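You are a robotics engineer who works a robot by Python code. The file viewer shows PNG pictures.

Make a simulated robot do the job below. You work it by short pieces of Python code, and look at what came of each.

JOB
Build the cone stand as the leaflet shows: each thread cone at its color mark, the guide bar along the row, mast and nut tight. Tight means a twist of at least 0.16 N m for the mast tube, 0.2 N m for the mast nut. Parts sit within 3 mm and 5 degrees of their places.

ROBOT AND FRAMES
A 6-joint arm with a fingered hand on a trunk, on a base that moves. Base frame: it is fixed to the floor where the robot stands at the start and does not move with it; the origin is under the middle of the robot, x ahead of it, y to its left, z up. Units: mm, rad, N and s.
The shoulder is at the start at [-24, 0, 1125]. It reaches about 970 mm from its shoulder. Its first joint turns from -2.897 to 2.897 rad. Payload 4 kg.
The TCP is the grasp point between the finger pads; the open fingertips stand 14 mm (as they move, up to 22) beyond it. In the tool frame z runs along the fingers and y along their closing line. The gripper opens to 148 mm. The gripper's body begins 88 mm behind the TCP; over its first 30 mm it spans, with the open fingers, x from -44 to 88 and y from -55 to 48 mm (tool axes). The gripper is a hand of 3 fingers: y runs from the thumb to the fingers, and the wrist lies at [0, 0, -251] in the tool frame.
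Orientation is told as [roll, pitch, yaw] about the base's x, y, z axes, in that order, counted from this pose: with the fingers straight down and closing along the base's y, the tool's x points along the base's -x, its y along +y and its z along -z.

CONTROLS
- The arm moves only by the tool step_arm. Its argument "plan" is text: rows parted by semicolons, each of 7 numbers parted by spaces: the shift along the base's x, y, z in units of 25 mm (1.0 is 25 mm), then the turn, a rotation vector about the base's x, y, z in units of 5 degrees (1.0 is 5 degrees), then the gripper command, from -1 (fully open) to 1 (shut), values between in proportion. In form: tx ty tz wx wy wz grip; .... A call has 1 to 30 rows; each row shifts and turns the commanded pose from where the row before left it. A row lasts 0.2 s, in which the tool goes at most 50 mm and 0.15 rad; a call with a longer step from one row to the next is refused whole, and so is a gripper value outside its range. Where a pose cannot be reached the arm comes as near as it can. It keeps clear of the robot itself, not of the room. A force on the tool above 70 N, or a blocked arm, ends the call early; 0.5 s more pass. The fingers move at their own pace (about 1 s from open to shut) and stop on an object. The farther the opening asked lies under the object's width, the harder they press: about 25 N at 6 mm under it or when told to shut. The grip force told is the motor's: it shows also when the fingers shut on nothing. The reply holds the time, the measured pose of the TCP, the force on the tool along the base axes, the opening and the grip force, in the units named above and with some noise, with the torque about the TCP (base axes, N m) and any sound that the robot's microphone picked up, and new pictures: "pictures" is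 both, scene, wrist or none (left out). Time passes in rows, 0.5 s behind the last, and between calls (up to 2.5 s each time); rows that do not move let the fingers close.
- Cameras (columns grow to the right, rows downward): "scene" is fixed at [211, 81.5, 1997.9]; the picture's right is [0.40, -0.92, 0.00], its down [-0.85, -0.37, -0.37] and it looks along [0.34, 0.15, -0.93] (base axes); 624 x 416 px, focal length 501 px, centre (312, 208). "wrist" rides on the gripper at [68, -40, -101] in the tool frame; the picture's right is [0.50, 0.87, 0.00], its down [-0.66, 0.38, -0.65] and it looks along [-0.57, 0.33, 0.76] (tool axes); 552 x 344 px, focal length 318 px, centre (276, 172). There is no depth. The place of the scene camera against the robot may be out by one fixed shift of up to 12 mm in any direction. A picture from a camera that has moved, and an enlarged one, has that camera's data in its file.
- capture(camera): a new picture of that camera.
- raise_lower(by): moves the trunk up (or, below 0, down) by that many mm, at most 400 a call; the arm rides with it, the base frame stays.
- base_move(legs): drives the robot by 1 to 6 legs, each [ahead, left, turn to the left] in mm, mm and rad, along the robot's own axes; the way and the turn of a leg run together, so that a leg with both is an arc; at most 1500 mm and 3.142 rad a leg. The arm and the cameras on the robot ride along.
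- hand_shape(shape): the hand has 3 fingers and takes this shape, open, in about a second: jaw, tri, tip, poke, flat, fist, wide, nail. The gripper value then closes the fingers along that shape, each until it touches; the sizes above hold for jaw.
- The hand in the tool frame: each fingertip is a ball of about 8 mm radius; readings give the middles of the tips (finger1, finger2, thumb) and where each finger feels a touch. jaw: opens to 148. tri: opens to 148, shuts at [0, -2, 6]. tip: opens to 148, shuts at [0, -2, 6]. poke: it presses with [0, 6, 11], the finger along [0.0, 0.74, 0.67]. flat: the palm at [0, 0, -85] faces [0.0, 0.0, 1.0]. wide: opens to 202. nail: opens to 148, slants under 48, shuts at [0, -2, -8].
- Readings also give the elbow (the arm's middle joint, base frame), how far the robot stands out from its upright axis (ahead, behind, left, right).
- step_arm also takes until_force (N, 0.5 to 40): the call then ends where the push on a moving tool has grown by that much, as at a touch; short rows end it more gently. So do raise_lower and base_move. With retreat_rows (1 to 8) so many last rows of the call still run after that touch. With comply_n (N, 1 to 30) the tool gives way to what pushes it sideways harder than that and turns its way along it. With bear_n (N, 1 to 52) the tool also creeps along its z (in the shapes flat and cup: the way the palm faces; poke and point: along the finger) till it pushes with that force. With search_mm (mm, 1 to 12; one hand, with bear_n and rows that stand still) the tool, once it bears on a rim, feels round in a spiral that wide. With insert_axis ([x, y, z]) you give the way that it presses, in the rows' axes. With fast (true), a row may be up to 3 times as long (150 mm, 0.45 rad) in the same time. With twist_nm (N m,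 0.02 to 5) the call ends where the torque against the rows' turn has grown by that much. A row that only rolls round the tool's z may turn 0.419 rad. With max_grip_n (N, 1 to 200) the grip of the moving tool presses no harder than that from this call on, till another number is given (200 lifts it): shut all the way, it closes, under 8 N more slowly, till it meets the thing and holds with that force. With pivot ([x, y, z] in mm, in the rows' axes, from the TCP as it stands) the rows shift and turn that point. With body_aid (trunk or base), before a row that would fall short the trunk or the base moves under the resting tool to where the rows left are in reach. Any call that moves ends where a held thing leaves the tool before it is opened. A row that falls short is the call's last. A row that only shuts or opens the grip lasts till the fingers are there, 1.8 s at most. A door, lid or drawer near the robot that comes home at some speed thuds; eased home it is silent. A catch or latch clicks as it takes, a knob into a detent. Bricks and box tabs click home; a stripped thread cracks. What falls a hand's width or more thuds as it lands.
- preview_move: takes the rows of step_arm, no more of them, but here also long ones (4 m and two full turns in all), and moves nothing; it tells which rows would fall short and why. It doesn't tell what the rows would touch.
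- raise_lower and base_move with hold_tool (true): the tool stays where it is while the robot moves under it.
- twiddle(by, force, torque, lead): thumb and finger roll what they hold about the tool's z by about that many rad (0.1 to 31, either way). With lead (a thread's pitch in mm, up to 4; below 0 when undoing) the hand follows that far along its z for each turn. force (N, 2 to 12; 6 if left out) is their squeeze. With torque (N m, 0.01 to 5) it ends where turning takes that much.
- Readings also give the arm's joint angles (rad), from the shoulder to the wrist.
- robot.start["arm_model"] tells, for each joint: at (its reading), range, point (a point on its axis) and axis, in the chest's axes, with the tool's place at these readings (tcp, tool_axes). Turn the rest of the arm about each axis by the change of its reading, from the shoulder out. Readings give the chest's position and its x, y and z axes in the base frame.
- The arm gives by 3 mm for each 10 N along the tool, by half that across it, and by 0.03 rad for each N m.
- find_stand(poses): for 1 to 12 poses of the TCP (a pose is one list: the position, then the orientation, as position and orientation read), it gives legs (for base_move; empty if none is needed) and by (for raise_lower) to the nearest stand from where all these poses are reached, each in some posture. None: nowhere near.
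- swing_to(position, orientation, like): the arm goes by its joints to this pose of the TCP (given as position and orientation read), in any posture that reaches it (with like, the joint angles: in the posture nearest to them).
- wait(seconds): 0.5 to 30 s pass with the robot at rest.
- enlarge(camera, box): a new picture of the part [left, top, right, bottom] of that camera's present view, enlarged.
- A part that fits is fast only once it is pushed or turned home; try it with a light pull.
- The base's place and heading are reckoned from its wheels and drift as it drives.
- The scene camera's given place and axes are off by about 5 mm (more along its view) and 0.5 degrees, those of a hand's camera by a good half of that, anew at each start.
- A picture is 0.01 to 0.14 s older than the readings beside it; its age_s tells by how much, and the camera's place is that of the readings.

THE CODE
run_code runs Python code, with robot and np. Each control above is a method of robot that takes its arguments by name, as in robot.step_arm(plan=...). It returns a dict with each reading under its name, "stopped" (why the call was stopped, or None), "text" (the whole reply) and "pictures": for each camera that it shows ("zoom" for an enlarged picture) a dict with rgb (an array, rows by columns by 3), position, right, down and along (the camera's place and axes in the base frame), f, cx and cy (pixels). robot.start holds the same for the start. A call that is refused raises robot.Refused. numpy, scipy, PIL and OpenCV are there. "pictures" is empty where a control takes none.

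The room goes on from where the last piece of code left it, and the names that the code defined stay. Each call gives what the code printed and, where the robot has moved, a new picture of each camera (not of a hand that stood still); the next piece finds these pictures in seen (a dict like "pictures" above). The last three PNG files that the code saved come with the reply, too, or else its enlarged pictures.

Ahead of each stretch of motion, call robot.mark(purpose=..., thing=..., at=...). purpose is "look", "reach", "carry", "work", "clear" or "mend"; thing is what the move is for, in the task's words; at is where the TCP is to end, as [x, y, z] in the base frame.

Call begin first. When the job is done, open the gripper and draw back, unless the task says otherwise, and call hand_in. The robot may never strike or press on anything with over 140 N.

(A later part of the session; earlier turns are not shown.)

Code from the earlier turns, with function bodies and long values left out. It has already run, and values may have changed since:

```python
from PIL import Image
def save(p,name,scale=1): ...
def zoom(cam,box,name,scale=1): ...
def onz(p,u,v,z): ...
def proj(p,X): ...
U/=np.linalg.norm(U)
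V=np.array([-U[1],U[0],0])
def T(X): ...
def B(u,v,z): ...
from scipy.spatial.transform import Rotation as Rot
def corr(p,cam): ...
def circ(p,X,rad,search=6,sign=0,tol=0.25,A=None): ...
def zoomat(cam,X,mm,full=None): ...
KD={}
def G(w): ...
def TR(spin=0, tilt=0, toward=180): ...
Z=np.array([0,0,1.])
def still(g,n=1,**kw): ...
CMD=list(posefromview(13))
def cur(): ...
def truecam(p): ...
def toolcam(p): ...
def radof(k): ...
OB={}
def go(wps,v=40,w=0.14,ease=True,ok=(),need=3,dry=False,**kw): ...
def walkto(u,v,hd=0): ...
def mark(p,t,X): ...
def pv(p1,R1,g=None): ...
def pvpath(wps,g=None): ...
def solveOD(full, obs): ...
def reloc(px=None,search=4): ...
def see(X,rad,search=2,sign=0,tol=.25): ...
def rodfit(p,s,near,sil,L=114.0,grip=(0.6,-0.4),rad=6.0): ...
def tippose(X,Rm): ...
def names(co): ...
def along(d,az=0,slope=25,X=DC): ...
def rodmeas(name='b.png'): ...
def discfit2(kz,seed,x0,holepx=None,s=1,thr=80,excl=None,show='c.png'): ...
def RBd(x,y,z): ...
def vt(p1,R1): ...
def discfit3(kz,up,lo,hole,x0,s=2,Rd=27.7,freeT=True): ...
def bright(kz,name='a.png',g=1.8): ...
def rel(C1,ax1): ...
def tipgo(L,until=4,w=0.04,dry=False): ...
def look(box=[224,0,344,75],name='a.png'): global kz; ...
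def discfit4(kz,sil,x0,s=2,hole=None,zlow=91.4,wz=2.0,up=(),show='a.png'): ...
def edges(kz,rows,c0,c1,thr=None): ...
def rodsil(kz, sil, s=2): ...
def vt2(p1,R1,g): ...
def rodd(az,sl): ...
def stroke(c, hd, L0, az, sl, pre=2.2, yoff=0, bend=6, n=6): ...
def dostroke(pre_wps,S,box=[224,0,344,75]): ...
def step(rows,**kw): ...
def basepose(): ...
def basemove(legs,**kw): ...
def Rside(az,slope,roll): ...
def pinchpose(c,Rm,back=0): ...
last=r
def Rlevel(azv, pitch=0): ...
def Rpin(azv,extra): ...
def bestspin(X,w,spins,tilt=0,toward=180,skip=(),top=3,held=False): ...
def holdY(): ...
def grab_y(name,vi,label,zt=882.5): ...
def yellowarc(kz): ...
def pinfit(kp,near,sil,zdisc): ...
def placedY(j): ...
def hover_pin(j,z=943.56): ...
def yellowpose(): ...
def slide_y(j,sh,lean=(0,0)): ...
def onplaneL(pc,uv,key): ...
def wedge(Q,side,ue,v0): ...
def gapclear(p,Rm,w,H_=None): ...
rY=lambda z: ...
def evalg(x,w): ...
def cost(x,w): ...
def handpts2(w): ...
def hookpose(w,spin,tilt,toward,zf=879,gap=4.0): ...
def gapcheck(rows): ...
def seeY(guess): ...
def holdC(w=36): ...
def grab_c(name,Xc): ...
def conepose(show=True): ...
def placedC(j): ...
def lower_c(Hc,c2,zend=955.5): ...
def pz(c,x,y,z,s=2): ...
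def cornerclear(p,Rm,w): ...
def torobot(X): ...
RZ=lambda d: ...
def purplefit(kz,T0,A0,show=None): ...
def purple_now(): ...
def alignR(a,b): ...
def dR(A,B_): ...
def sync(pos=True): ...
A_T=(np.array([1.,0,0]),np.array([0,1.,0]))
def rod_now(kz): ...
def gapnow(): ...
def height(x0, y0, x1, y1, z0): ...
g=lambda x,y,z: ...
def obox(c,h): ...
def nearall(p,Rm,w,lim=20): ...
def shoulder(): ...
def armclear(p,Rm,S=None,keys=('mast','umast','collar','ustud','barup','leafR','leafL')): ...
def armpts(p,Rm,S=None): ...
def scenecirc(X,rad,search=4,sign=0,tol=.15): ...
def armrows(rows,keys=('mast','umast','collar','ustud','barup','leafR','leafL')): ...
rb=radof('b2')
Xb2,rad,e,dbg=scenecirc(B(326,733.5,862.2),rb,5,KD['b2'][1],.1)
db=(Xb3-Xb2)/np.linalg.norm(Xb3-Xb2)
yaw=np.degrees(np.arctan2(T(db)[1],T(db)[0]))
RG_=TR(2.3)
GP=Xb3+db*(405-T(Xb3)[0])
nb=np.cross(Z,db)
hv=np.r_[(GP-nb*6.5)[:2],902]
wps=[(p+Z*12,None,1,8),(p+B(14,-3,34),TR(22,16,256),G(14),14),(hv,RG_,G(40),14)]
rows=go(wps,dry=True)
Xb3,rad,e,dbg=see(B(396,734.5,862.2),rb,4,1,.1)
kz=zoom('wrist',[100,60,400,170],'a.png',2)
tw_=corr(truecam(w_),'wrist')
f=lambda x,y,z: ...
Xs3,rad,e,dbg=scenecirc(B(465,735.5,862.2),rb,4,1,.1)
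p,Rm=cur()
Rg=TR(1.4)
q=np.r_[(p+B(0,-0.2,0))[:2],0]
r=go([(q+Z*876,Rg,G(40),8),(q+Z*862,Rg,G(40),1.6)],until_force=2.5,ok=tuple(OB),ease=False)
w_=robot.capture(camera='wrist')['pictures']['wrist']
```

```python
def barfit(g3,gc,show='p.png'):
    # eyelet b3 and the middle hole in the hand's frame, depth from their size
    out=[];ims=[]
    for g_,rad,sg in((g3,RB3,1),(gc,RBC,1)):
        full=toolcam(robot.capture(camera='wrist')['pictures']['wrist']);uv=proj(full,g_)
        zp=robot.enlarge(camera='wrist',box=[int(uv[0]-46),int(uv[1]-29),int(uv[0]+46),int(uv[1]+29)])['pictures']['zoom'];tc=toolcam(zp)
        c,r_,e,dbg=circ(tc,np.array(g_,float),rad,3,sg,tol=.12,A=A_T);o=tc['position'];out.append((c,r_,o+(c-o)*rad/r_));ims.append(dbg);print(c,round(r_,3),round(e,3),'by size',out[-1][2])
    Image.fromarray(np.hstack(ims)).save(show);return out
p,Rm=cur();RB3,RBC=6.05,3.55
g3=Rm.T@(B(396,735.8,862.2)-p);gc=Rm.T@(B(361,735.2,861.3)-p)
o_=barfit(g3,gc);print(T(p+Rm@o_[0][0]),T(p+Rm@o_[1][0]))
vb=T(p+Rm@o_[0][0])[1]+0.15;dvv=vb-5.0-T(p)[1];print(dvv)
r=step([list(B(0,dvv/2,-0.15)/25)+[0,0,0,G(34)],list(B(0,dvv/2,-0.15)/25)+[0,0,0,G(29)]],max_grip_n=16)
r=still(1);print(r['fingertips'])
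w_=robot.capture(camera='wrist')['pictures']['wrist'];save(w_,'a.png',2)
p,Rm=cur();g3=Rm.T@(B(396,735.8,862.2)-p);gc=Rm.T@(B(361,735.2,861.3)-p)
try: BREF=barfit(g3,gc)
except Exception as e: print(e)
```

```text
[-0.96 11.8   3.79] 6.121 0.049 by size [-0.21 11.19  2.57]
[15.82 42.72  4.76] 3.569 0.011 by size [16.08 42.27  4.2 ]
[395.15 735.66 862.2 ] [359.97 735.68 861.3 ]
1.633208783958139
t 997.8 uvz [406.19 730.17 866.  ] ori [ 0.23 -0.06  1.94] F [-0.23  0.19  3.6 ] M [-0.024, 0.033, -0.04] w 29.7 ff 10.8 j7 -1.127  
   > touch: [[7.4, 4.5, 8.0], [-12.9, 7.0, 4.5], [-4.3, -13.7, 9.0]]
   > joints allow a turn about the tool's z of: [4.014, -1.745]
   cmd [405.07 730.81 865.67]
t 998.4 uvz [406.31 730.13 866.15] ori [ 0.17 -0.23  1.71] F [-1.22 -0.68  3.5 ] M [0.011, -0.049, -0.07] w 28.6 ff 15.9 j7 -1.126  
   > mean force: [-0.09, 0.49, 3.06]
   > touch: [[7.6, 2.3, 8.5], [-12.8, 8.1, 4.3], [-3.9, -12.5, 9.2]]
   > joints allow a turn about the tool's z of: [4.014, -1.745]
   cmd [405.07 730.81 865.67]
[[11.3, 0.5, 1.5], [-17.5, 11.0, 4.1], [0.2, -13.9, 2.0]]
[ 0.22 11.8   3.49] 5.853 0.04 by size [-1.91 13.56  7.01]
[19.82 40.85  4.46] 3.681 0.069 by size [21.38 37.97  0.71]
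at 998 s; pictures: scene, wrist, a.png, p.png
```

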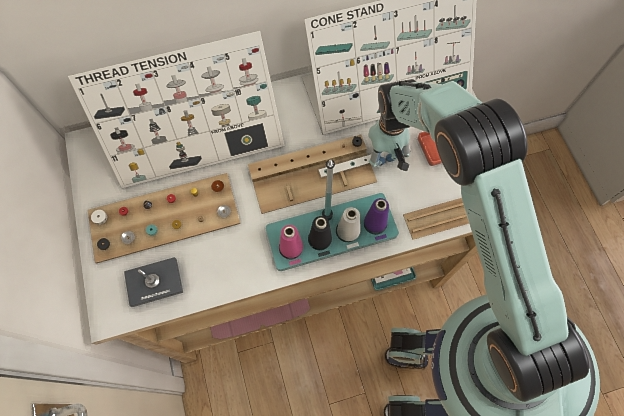

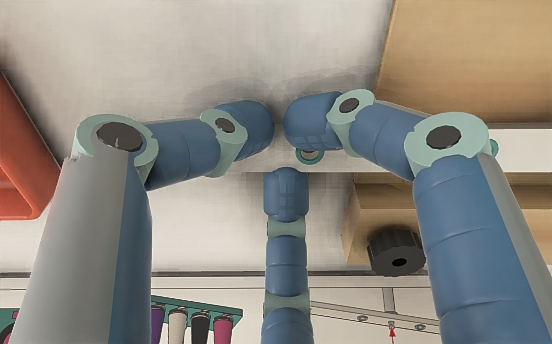

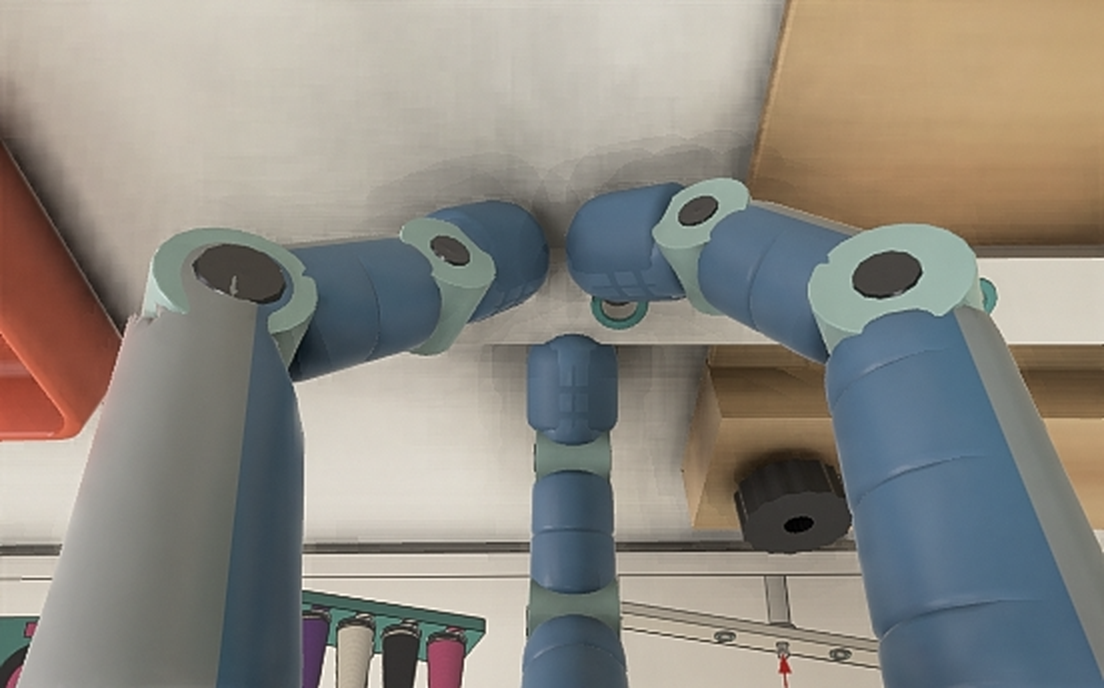

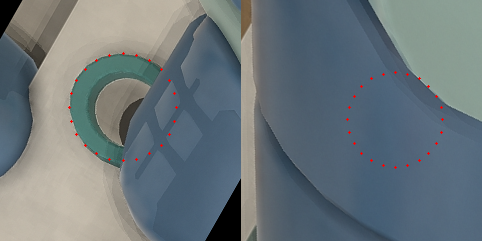

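```python
p,Rm=cur();RA=TR(-58.7)
GA=B(419,736.0+7.0,0)
print(nearall(GA+Z*866,RA,40))
mark('mend','guide bar',GA+Z*866)
r=step([[0,0,0.5/25,0,0,0,G(40)],[0,0,0,0,0,0,G(40)],[0,0,0,0,0,0,G(40)]])
wps=[(p+Z*16,None,G(40),8),(B(412,736,892),TR(-28),G(40),14),(GA+Z*888,RA,G(40),14)]
r=go(wps,ok=('table','board'),w=0.15)
sync();print(T(CMD[0]),dR(CMD[1],TR(0)))
w_=robot.capture(camera='wrist')['pictures']['wrist'];save(w_,'a.png',2)
Xb3,rad,e,dbg=see(B(395.5,735.6,862.2),rb,4,1,.1);print('b3',T(Xb3),rad,e)
Xbc,rad,e,dbg=see(B(360.3,735.2,861.3),3.55,4,1,.1);print('bc',T(Xbc),rad,e)
```

```text
{'table': 0.0, 'rack': 2.2, 'nut': 8.4, 'board': 12.0}
t 1000.1 uvz [406.19 730.13 865.49] ori [ 0.23 -0.06  1.94] F [-0.13  0.63  1.6 ] M [0.051, -0.017, -0.01] w 38.3 ff 0.1 j7 -1.129  
   > mean force: [-0.03, 0.02, 0.24]
   > touch: [-, [-24.6, 10.6, 15.6], -]
   > joints allow a turn about the tool's z of: [4.014, -1.745]
   cmd [405.07 730.81 866.17]
11 rows; near: {'table': (0.3, 0), 'board': (0.5, 0), 'rack': (12.6, 9)}
t 1002.8 uvz [419.75 742.48 886.36] ori [ -0.34   0.11 -58.51] F [0.36 0.74 0.1 ] M [-0.014, -0.001, -0.01] w 40.0 ff 0.1 j7 -0.086  
   > joints allow a turn about the tool's z of: [2.967, -2.793]
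   cmd [419. 743. 888.]
[419.75 742.48 886.36] [ -0.38  -0.01 -58.93]
b3 [395.6  735.97 862.2 ] 6.023859819552368 0.018906626032006116
Traceback (most recent call last):
  File "code303", line 11, in <module>
    Xbc,rad,e,dbg=see(B(360.3,735.2,861.3),3.55,4,1,.1);print('bc',T(Xbc),rad,e)
                  ~~~^^^^^^^^^^^^^^^^^^^^^^^^^^^^^^^^^^
  File "code120", line 4, in see
    Xc,r_,e,dbg=circ(corr(truecam(zoomat('wrist',X,rad*1.5+search+1,truecam(robot.capture(camera='wrist')['pictures']['wrist']))),'wrist'),X,rad,search,sign,tol);return Xc,r_,e,dbg
                          ~~~~~~~^^^^^^^^^^^^^^^^^^^^^^^^^^^^^^^^^^^^^^^^^^^^^^^^^^^^^^^^^^^^^^^^^^^^^^^^^^^^^^^^^^^^^^^^^^^^^^^^
  File "code37", line 13, in truecam
    q=dict(p);Rm=CMD[1]@Rtc;q['position']=CMD[0]+CMD[1]@ptc;q['right'],q['down'],q['along']=Rm.T;return q
TypeError: 'NoneType' object is not iterable
at 1003 s; pictures: scene, wrist, a.png
```

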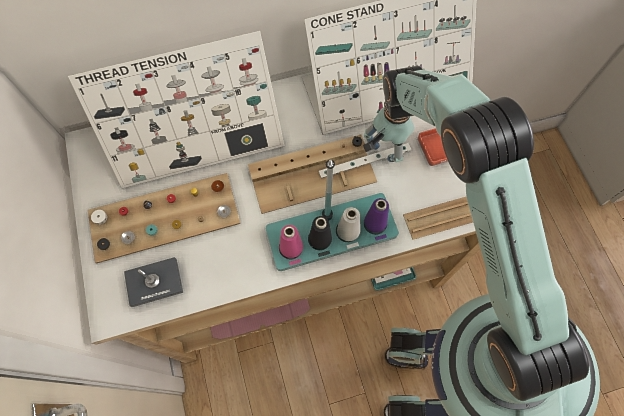

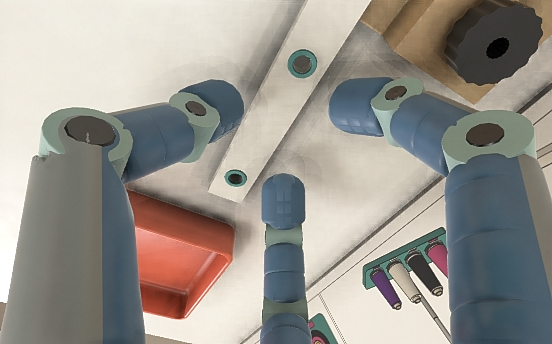

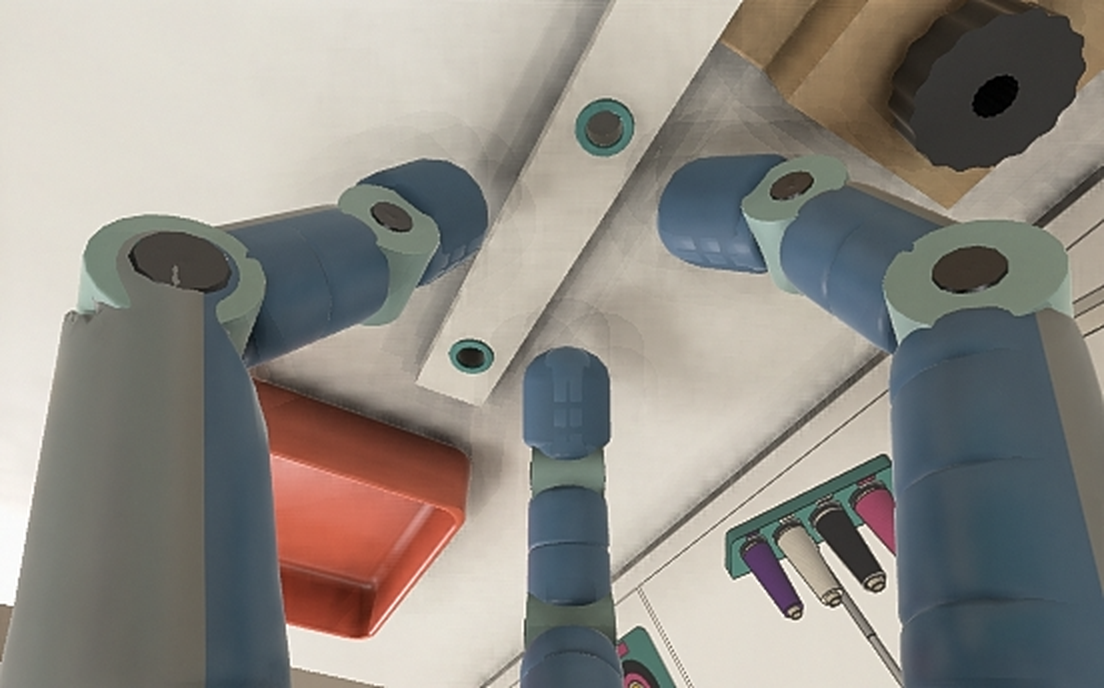

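```python
Xb4,rad,e,dbg=see(B(465.6,737.2,862.2),6.05,4,1,.1);print('b4',T(Xb4),rad,e)
db=(Xb4-Xb3)/np.linalg.norm(Xb4-Xb3);yaw=np.degrees(np.arctan2(T(db)[1],T(db)[0]));nb=np.cross(Z,db);print(yaw)
p,Rm=cur();RA=RZ(yaw-np.degrees(np.arctan2(*T(-Rm[:,0])[[1,0]])))@TR(-58.93) if False else TR(-60+yaw)
print('tool x',T(RA[:,0]),'tool y',T(RA[:,1]))
q=Xb3+db*(419.5-T(Xb3)[0])+nb*7.0;q[2]=0;print(T(q),[T(q+RA@np.array(t)).round(1) for t in last['fingertips']])
mark('reach','guide bar',q+Z*866)
r=go([(q+Z*876,RA,G(40),7),(q+Z*862,RA,G(40),1.6)],until_force=2.5,ok=tuple(OB),ease=False)
print([T(CMD[0]+CMD[1]@np.array(t)).round(1) for t in last['fingertips']])
```

```text
b4 [465.17 740.13 862.2 ] 6.118880149843497 0.05788781222881439
3.4246094398223366
tool x [-1.   -0.06  0.  ] tool y [-0.06  1.    0.  ]
[419.04 744.38   0.  ] [array([394.6, 756.6,  -6.4]), array([443.2, 759.6,  -5.5]), array([420. , 716.6,  -5.9])]
11 rows; near: {'table': (-6.0, 10), 'rack': (-2.8, 10), 'nut': (2.4, 10), 'board': (7.3, 10)}
t 1005.4 uvz [417.86 745.08 866.04] ori [  0.06  -0.17 -55.93] F [-0.45 -0.54 -0.2 ] M [0.021, 0.009, -0.02] w 41.4 ff 0.1 j7 -0.133 STOP stopped in row 10: the force on the tool changed by as much as was asked; the commanded pose now lies on the row's line, as far along as the tool got
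   > joints allow a turn about the tool's z of: [3.142, -2.793]
   cmd [419.04 744.38 866.04]
[array([394.5, 756.6, 859.7]), array([442.2, 759.6, 860.2]), array([420.1, 716.6, 860.1])]
at 1005 s; pictures: scene, wrist, 4152_zoom.png
```

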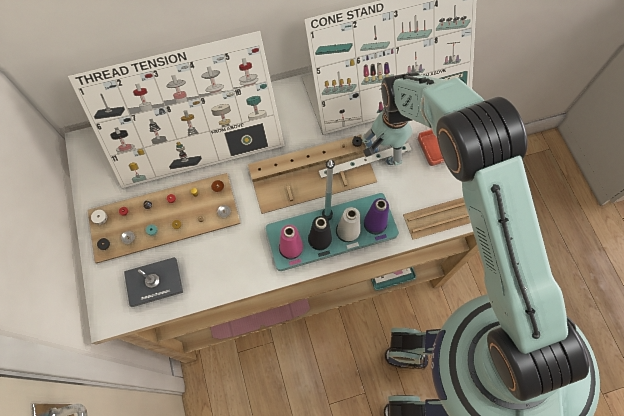

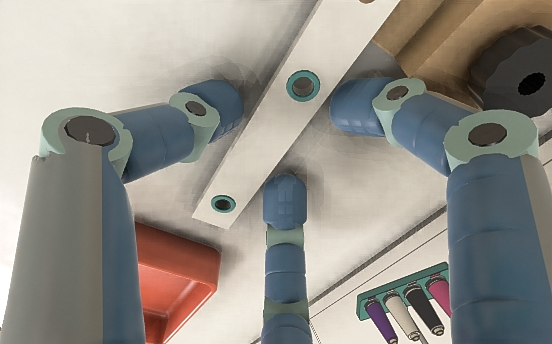

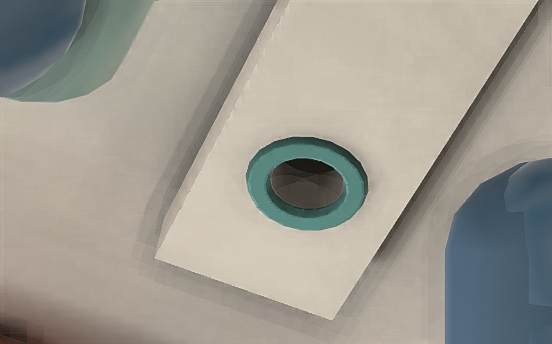

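```python
r=step([[0,0,0,0,0,0,G(40)]]*2+[[0,0,0,0,0,0,1]]*3,max_grip_n=7,bear_n=3);print(r['fingertips'])
w_=robot.capture(camera='wrist')['pictures']['wrist'];save(w_,'a.png',2)
print([T(CMD[0]+CMD[1]@np.array(t)).round(1) for t in last['fingertips']])
```

```text
t 1007.1 uvz [418.36 745.03 866.02] ori [  0.06  -0.29 -55.93] F [0.  0.  1.2] M [0.032, -0.04, 0.0] w 30.0 ff 6.7 j7 -0.131  
   > mean force: [0.39, -0.08, 2.96]
   > touch: [[19.3, 4.2, 4.8], [-16.8, 6.7, 10.6], [-0.2, -18.1, 6.6]]
   > joints allow a turn about the tool's z of: [3.142, -2.793]
   cmd [419.04 744.38 866.02]
[[19.1, 10.9, 4.3], [-17.0, 11.0, 5.8], [-1.0, -23.8, 6.1]]
[array([399.3, 754.1, 861.8]), array([435.3, 756.4, 860.2]), array([421.5, 720.7, 859.9])]
at 1007 s; pictures: scene, wrist, a.png
```

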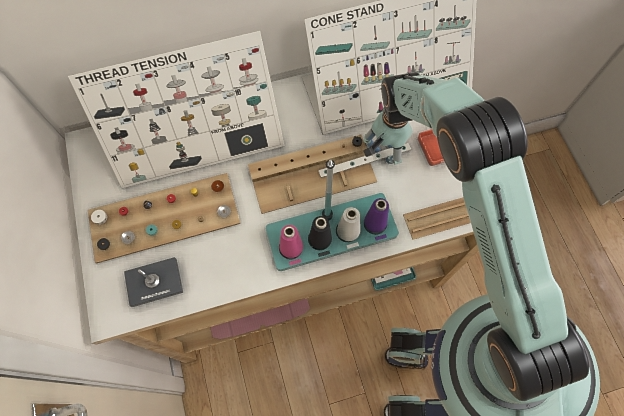

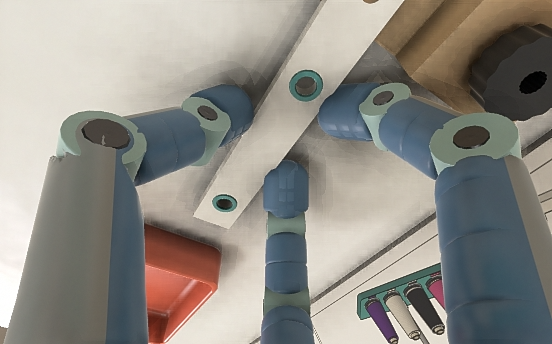

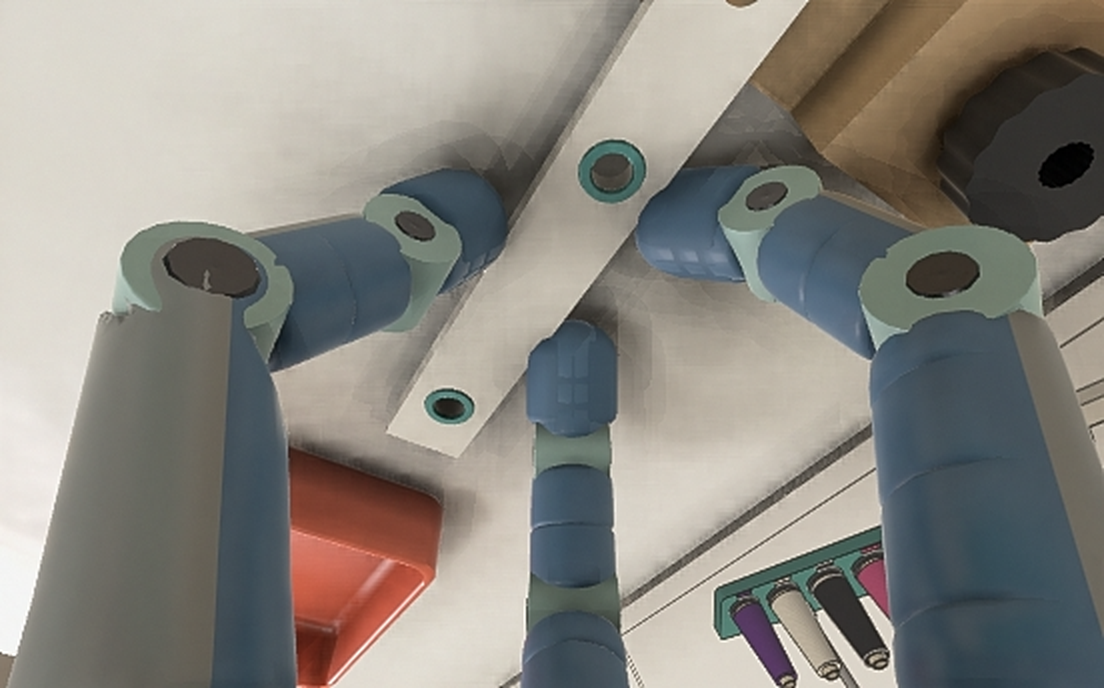

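```python
p,Rm=cur();RB3=6.05
def eyelets(gs,show='p.png'):
    out=[];ims=[];full=toolcam(robot.capture(camera='wrist')['pictures']['wrist'])
    for g_,rad in gs:
        uv=proj(full,g_);l=int(np.clip(uv[0]-46,0,460));t=int(np.clip(uv[1]-29,0,286))
        zp=robot.enlarge(camera='wrist',box=[l,t,l+92,t+58])['pictures']['zoom'];tc=toolcam(zp)
        c,r_,e,dbg=circ(tc,np.array(g_,float),rad,3,1,tol=.12,A=A_T);o=tc['position'];out.append((c,r_));ims.append(dbg);print(c,round(r_,3),round(e,3))
    Image.fromarray(np.hstack(ims)).save(show);return out
g3=Rm.T@(Xb3-p);g4=Rm.T@(Xb4-p)
E0=eyelets([(g3,RB3),(g4,RB3)])
mark('carry','guide bar',B(335,705,875))
r=step([[0,0,a/25,0,0,0,1] for a in (1.5,3,4,4,3.5)]+[[0,0,0,0,0,0,1]]*2);print(r['fingertips'])
E1=eyelets([(c,RB3) for c,r_ in E0])
kz=zoomat('scene',B(360,730,870),100);save(kz,'a.png',2)
w_=robot.capture(camera='wrist')['pictures']['wrist'];save(w_,'b.png',2)
```

```text
[24.59 -6.11  3.87] 6.059 0.023
[-45.06  -6.85   3.68] 6.166 0.086
t 1008.7 uvz [417.67 745.13 880.76] ori [ -0.06  -0.17 -55.93] F [-0.35 -0.1  -0.9 ] M [0.014, 0.001, 0.01] w 26.7 ff 7.2 j7 -0.129  
   > mean force: [0.01, -0.2, -0.37]
   > touch: [[12.8, 4.0, 4.4], [-13.5, 4.0, 4.2], [-0.8, -16.3, 5.0]]
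   > joints allow a turn about the tool's z of: [3.142, -2.793]
   cmd [419.04 744.38 882.02]
[[12.1, 10.6, 4.2], [-13.3, 9.4, 3.6], [0.6, -21.4, 5.1]]
[24.93 -6.03  3.87] 6.092 0.057
[-47.91  -5.33   3.68] 6.119 0.055
at 1009 s; pictures: scene, wrist, p.png, a.png, b.png
```

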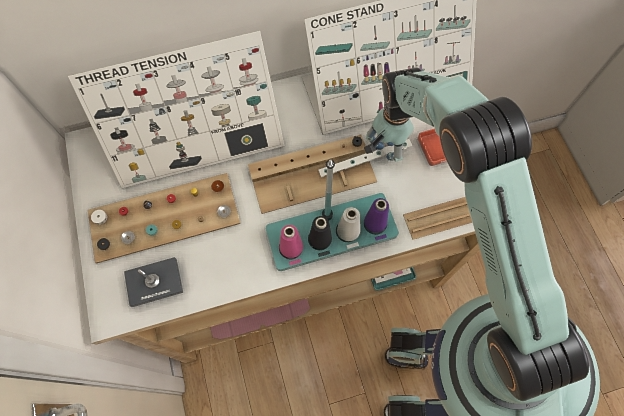

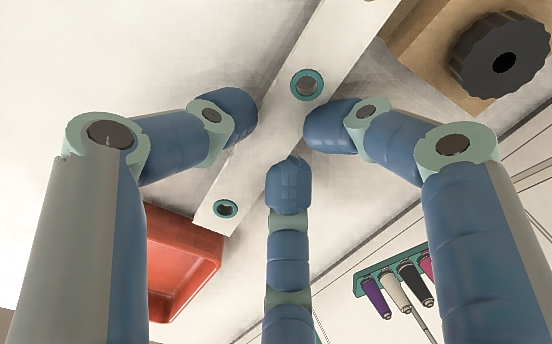

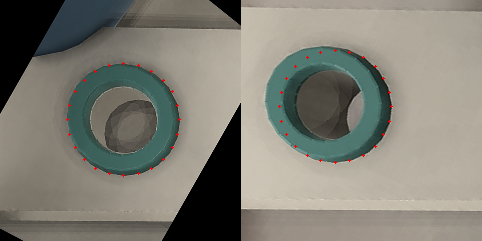

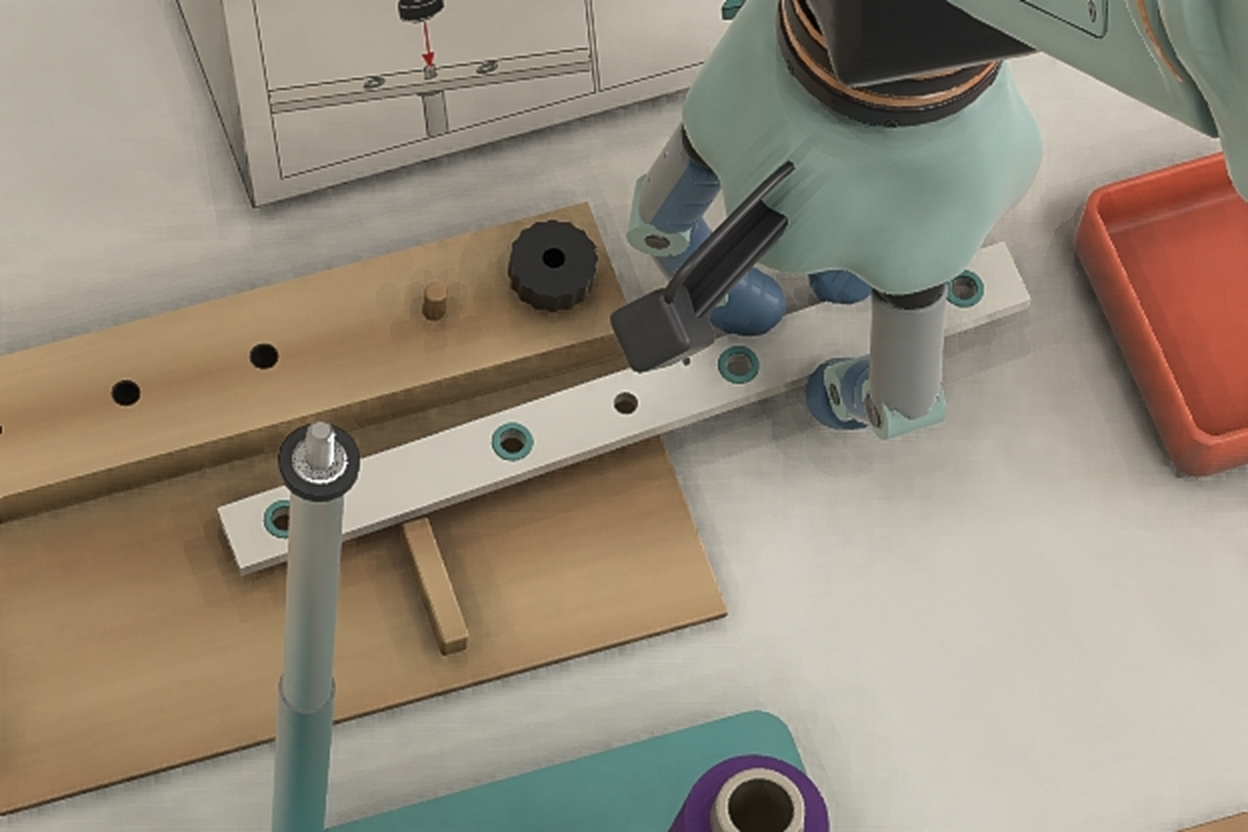

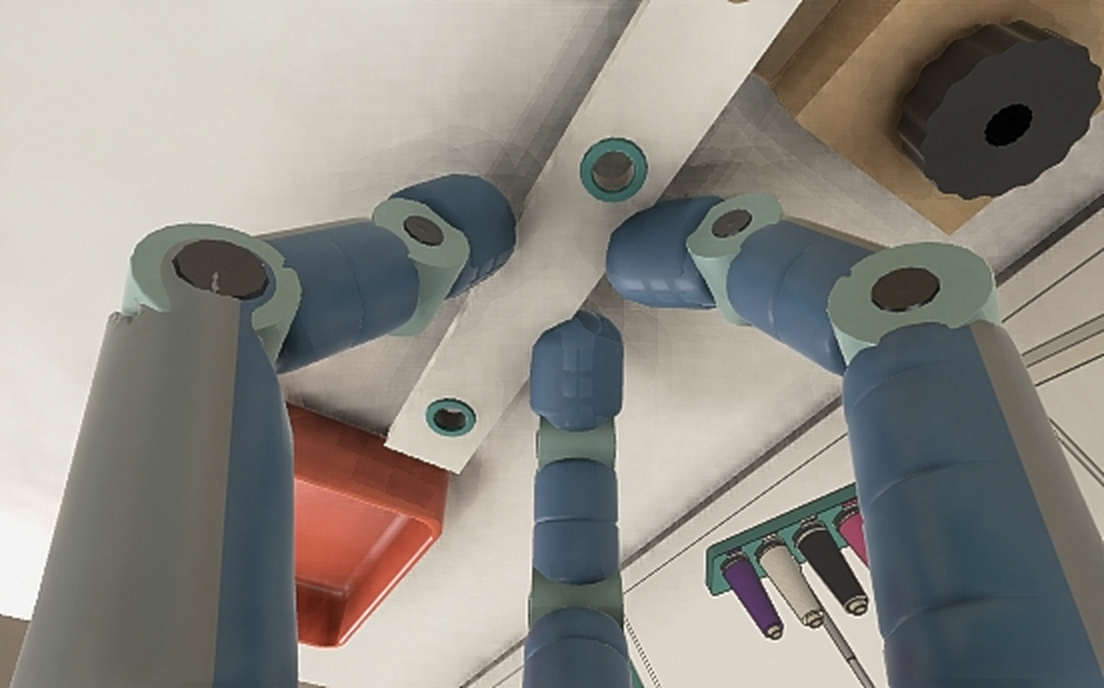

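```python
p,Rm=cur();pit=lambda d:Rot.from_rotvec(V*np.radians(d)).as_matrix()
Rl=TR(-59.0)
print(T(pit(2)@(-U)))
wps=[(p+B(-2,-5,5),pit(2)@Rm,1,6),(B(400,712,888),pit(2.5)@Rl,1,16),(B(340,709,887),pit(2.5)@Rl,1,16),(B(334,709,880),pit(2)@Rl,1,6)]
rows=go(wps,dry=True);armrows(rows)
mark('carry','guide bar',B(334,709,874))
r=go(wps)
r=go([(B(334,709,871.5),pit(1)@Rl,1,1.5)],until_force=1.5,ok=tuple(OB),ease=False);print(r['fingertips'])
kz=zoomat('scene',B(280,705,870),100);save(kz,'a.png',2)
w_=robot.capture(camera='wrist')['pictures']['wrist'];save(w_,'b.png',2)
```

```text
[-1.   -0.    0.03]
10 rows; near: {'board': (7.8, 9), 'table': (11.8, 9)}
arm: {'collar': (72, 9), 'ustud': (74, 9), 'umast': (76, 9)}
10 rows; near: {'board': (7.8, 9), 'table': (11.8, 9)}
t 1011.0 uvz [335.79 708.61 879.44] ori [  0.17   2.18 -58.62] F [ 5.5  -0.43  0.5 ] M [0.029, -0.012, 0.08] w 26.0 ff 6.9 j7 0.014  
   > touch: [[9.8, 4.2, 6.8], [-13.1, 4.3, 4.2], [-0.1, -15.9, 5.5]]
   > joints allow a turn about the tool's z of: [2.967, -2.967]
   cmd [334. 709. 880.]
6 rows; near: {'board': (-0.6, 5), 'table': (3.4, 5), 'ribR': (14.8, 5)}
t 1011.8 uvz [336.34 709.44 879.33] ori [  0.11   1.72 -58.34] F [3.94 0.35 0.7 ] M [0.008, -0.006, 0.05] w 26.0 ff 7.3 j7 0.019 STOP stopped in row 2: the force on the tool changed by as much as was asked; the commanded pose now lies on the row's line, as far along as the tool got
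   > touch: [[8.7, 3.9, 7.5], [-13.1, 4.5, 4.5], [-0.2, -16.0, 5.6]]
   > joints allow a turn about the tool's z of: [2.967, -2.967]
   cmd [334.   709.   879.32]
[[9.5, 8.9, 2.8], [-13.3, 9.4, 3.6], [0.4, -21.7, 7.0]]
at 1012 s; pictures: scene, wrist, a.png, b.png
```

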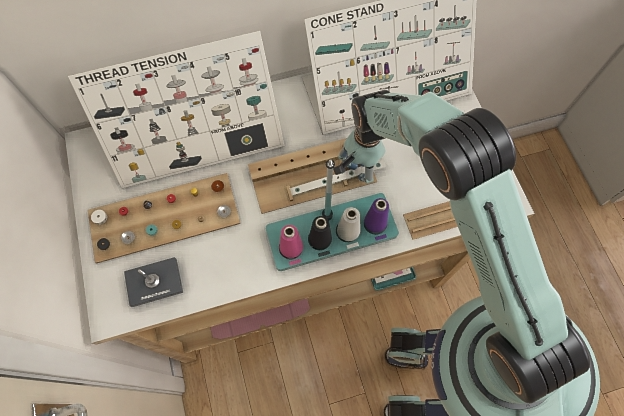

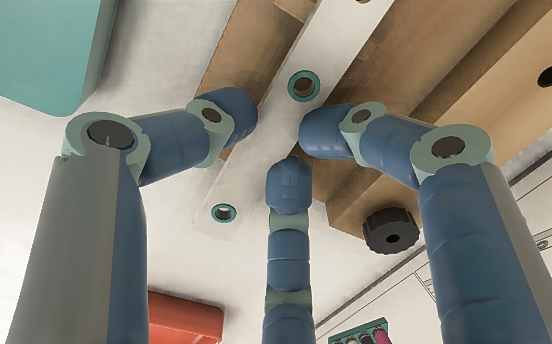

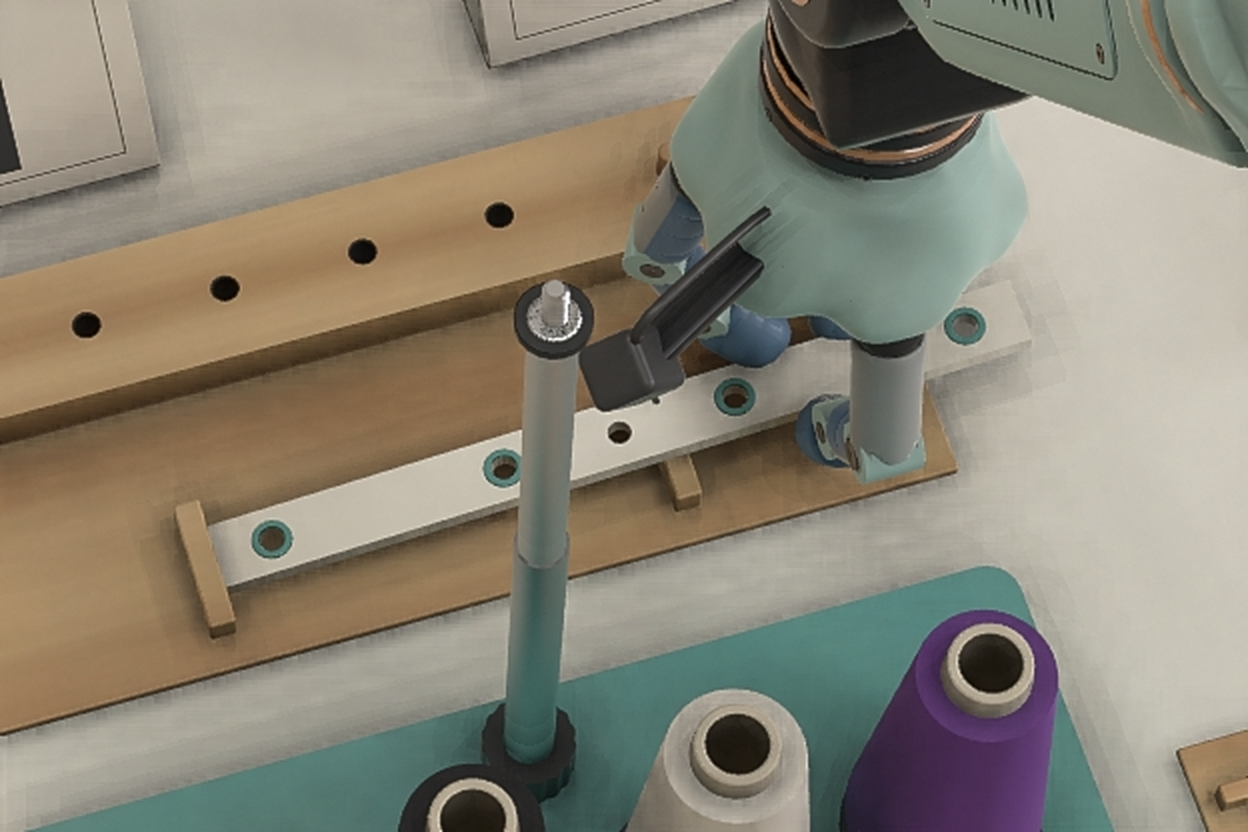

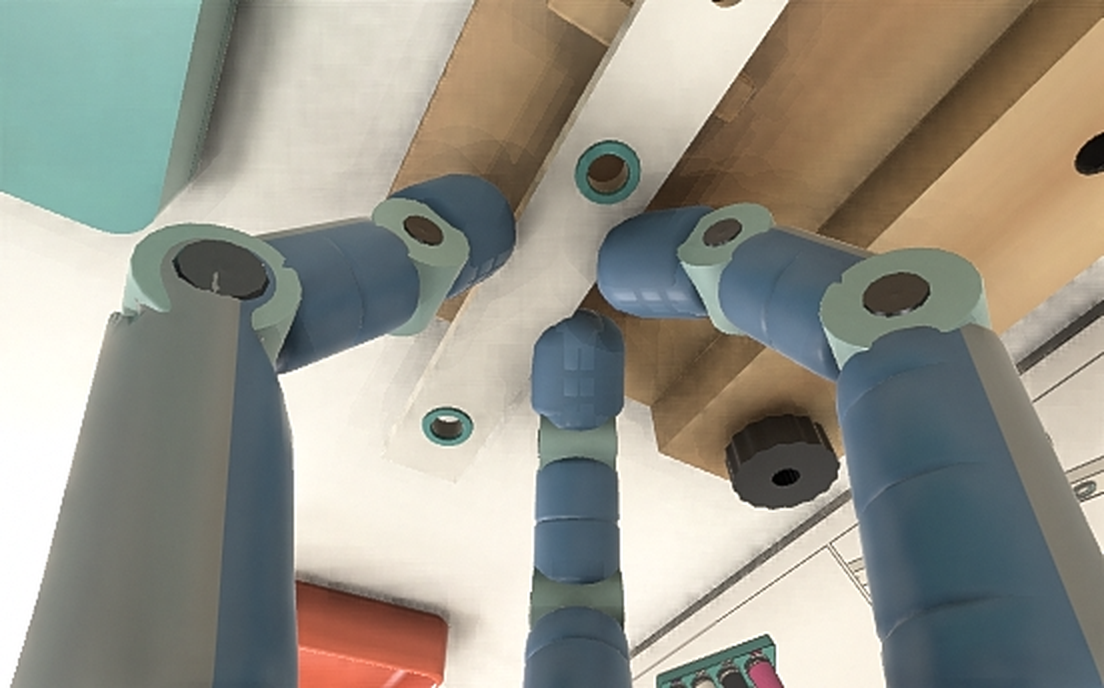

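```python
cs=corr(kz,'scene');g=lambda x,y,z:T(onz(cs,x/2,y/2,z)).round(1)
print('ribL top',g(175,505,864.6),g(199,501,864.6),g(211,628,864.6),g(236,623,864.6),'ribR',g(677,502,864.6),g(701,496,864.6),'board corner',g(957,468,855.5))
for z in (860,862,866,870,874): print(z,'b1',g(272,539,z),'b2',g(502,468,z),'bc',g(619,433,z),'b3',g(734,397,z),'b4',g(965,326,z),'end',g(207,525,z),g(229,586,z))
print('holes',[g(x,y,873.8) for x,y in ((87,325),(226,288),(363,252),(499,215))])
E2=eyelets([(c,RB3) for c,r_ in E1])
k2=zoomat('scene',B(165,700,862),22);save(k2,'a.png',2)
```

```text
ribL top [148.4 717.1 864.6] [155.4 716.4 864.6] [148.7 677.  864.6] [155.9 676.6 864.6] ribR [288.1 678.8 864.6] [295.3 678.7 864.6] board corner [371.5 670.9 855.5]
860 b1 [173.  701.1 860. ] b2 [243.1 704.9 860. ] bc [279.1 706.4 860. ] b3 [314.8 708.5 860. ] b4 [387.1 712.2 860. ] end [156.  710.5 860. ] [157.3 690.2 860. ]
862 b1 [172.8 700.3 862. ] b2 [242.9 704.  862. ] bc [278.7 705.5 862. ] b3 [314.4 707.6 862. ] b4 [386.6 711.3 862. ] end [155.9 709.6 862. ] [157.1 689.3 862. ]
866 b1 [172.5 698.5 866. ] b2 [242.3 702.2 866. ] bc [278.  703.8 866. ] b3 [313.5 705.8 866. ] b4 [385.5 709.5 866. ] end [155.6 707.8 866. ] [156.8 687.6 866. ]
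870 b1 [172.1 696.7 870. ] b2 [241.7 700.4 870. ] bc [277.3 702.  870. ] b3 [312.7 704.  870. ] b4 [384.4 707.7 870. ] end [155.3 706.  870. ] [156.6 685.9 870. ]
874 b1 [171.8 695.  874. ] b2 [241.1 698.7 874. ] bc [276.6 700.2 874. ] b3 [311.9 702.2 874. ] b4 [383.3 705.9 874. ] end [155.  704.2 874. ] [156.3 684.2 874. ]
holes [array([137.5, 775.5, 873.8]), array([179.6, 776.3, 873.8]), array([221.2, 776.8, 873.8]), array([263. , 777.8, 873.8])]
[24.05 -6.64  3.87] 5.996 0.076
[-50.99  -4.59   3.68] 6.231 0.051
at 1012 s; pictures: p.png, a.png
```

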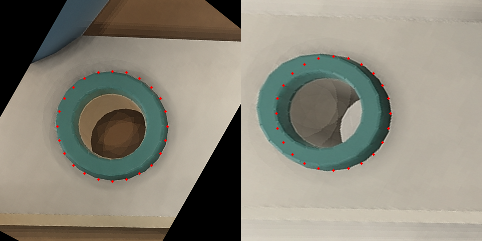

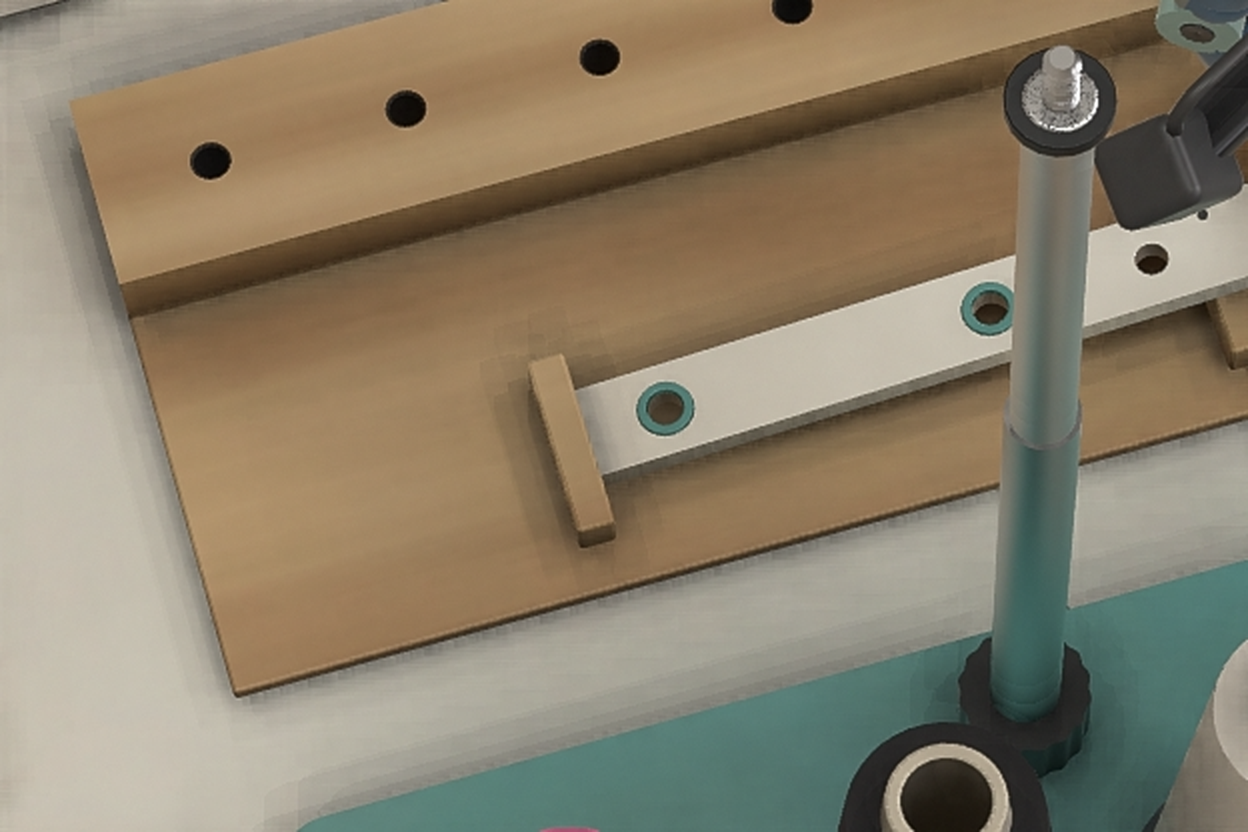

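```python
OB['ribL']=obox((152,697,860),(4,20,4.6))
mark('mend','guide bar',B(329,716,873))
wps=[(B(338,710.5,879),pit(2)@Rl,1,2),(B(338.5,715,872.3),pit(6)@Rl,1,2)]
r=go(wps,ok=tuple(OB),ease=False,w=0.02);print(r['fingertips'])
kz=zoomat('scene',B(240,705,870),65);save(kz,'a.png',2);cs=corr(kz,'scene')
for k,u in (('b1',175),('b2',245)):
    Xq,rad,e,dbg=circ(cs,B(u,706,872),6.05,7,1,.12);print(k,T(Xq),rad,e)
E2=eyelets([(c,RB3) for c,r_ in E2])
```

```text
7 rows; near: {'board': (-0.4, 6), 'table': (3.6, 6)}
t 1013.7 uvz [338.28 715.4  871.71] ori [  0.17   5.9  -58.85] F [-0.17 -0.51  0.8 ] M [0.004, 0.036, -0.02] w 26.0 ff 7.1 j7 -0.106  
   > touch: [[9.9, 4.4, 5.1], [-11.6, 3.7, 4.4], [-0.2, -16.8, 5.8]]
   > joints allow a turn about the tool's z of: [3.142, -2.793]
   cmd [338.5 715.  872.3]
[[9.5, 8.9, 2.8], [-12.0, 9.2, 3.2], [0.4, -21.7, 7.0]]
b1 [173.99 710.35 872.  ] 6.064026766298815 0.06270797888909133
b2 [243.57 708.93 872.  ] 6.015650466369827 0.06909297423807109
[24.33 -6.04  3.87] 6.077 0.036
[-47.66  -5.55   3.68] 6.209 0.067
at 1014 s; pictures: scene, wrist, a.png, p.png
```

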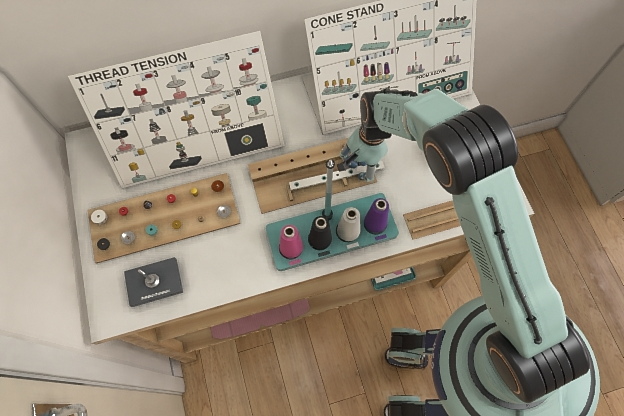

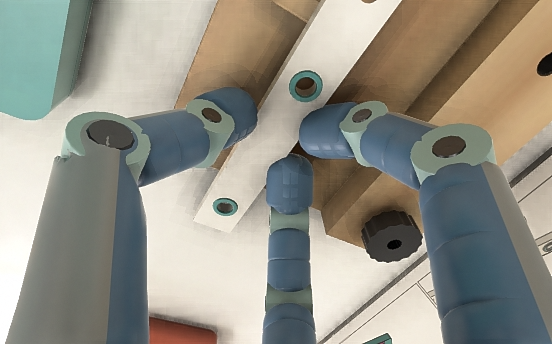

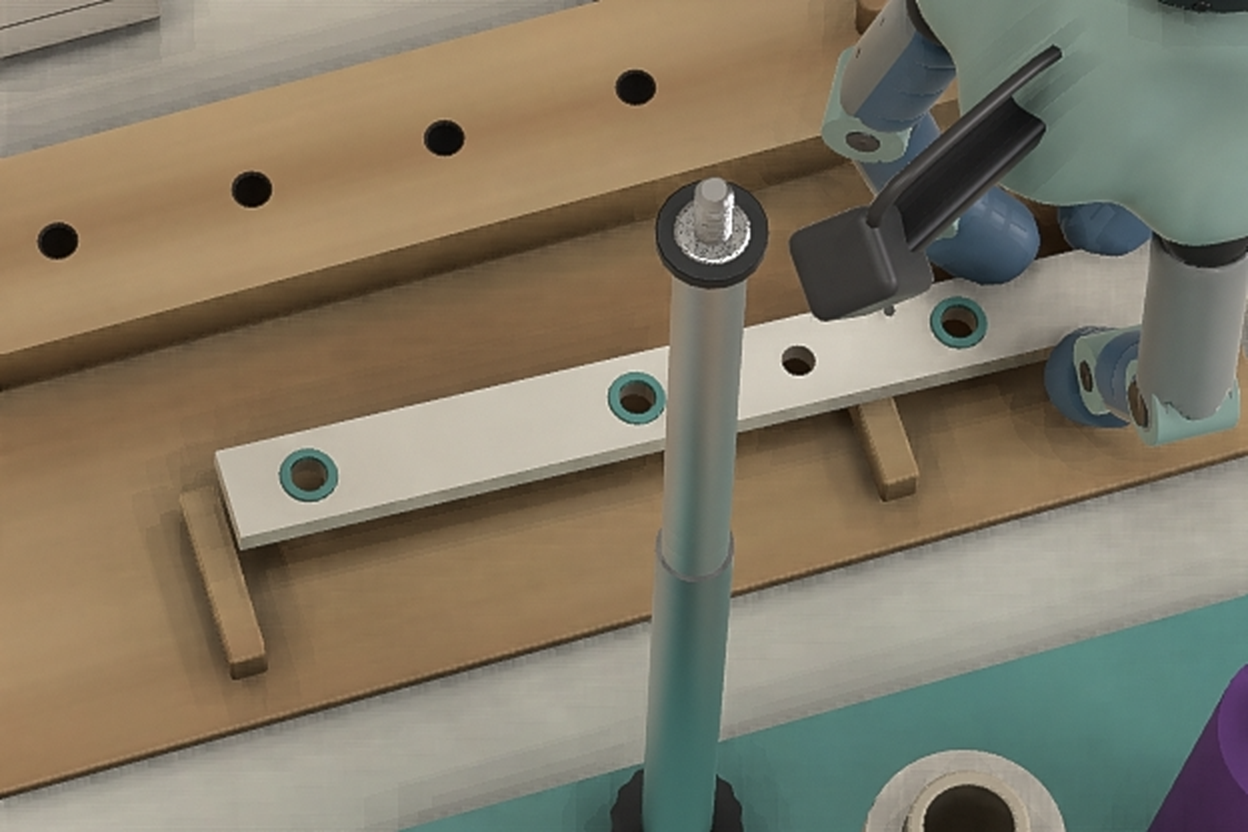

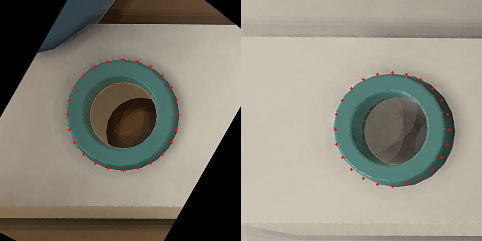

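```python
wps=[(B(327.5,718.5,872.3),pit(6)@Rl,1,3),(B(327.5,718.5,874.0),pit(2)@Rl,1,1)]
r=go(wps,ok=tuple(OB),ease=False,w=0.025)
mark('clear','guide bar',B(327,720,893))
r=step([[0,0,0,0,0,0,G(40)]]*3)
p,Rm=cur()
wps=[(p+B(0,1,14),Rl,G(40),7),(B(300,719,900),Rl,G(40),14),(B(270,718.5,899),Rl,G(40),12)]
rows=go(wps,dry=True);armrows(rows)
kz=zoomat('scene',B(240,705,870),65);save(kz,'a.png',2);cs=corr(kz,'scene')
for k,u in (('b1',164),('b3',304)):
    Xq,rad,e,dbg=circ(cs,B(u,710,870.6),6.05,7,1,.12);print(k,T(Xq),rad,e)
print(armclear(B(268,718,873),Rl))
```

```text
7 rows; near: {'board': (-0.4, 0), 'table': (3.6, 0), 'ribR': (12.1, 4)}
t 1015.4 uvz [327.1  717.82 874.66] ori [  0.     2.01 -58.85] F [-0.91 -0.15  2.  ] M [-0.004, 0.042, 0.0] w 26.0 ff 6.6 j7 0.037  
   > touch: [[10.3, 3.4, 6.1], [-12.2, 3.6, 3.3], [-0.6, -16.1, 5.7]]
   > joints allow a turn about the tool's z of: [2.967, -2.967]
   cmd [327.5 718.5 874. ]
t 1016.8 uvz [326.87 718.16 874.82] ori [  0.17   1.89 -58.74] F [-0.94 -0.65 -0.2 ] M [0.021, 0.009, -0.01] w 40.5 ff 0.0 j7 0.04  
   > mean force: [0.0, 0.17, 0.46]
   > joints allow a turn about the tool's z of: [2.967, -2.967]
   cmd [327.5 718.5 874. ]
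8 rows; near: {'board': (3.0, 0), 'ribR': (5.7, 0), 'table': (7.0, 0), 'rack': (10.2, 0)}
arm: {'umast': (35, 7), 'collar': (30, 7), 'ustud': (28, 7)}
b1 [162.93 714.5  870.6 ] 6.051369567873867 0.032192950119749805
b3 [303.   711.92 870.6 ] 6.024932662745506 0.031734813444805145
{'umast': 22, 'collar': 18, 'ustud': 17}
at 1017 s; pictures: scene, wrist, a.png
```

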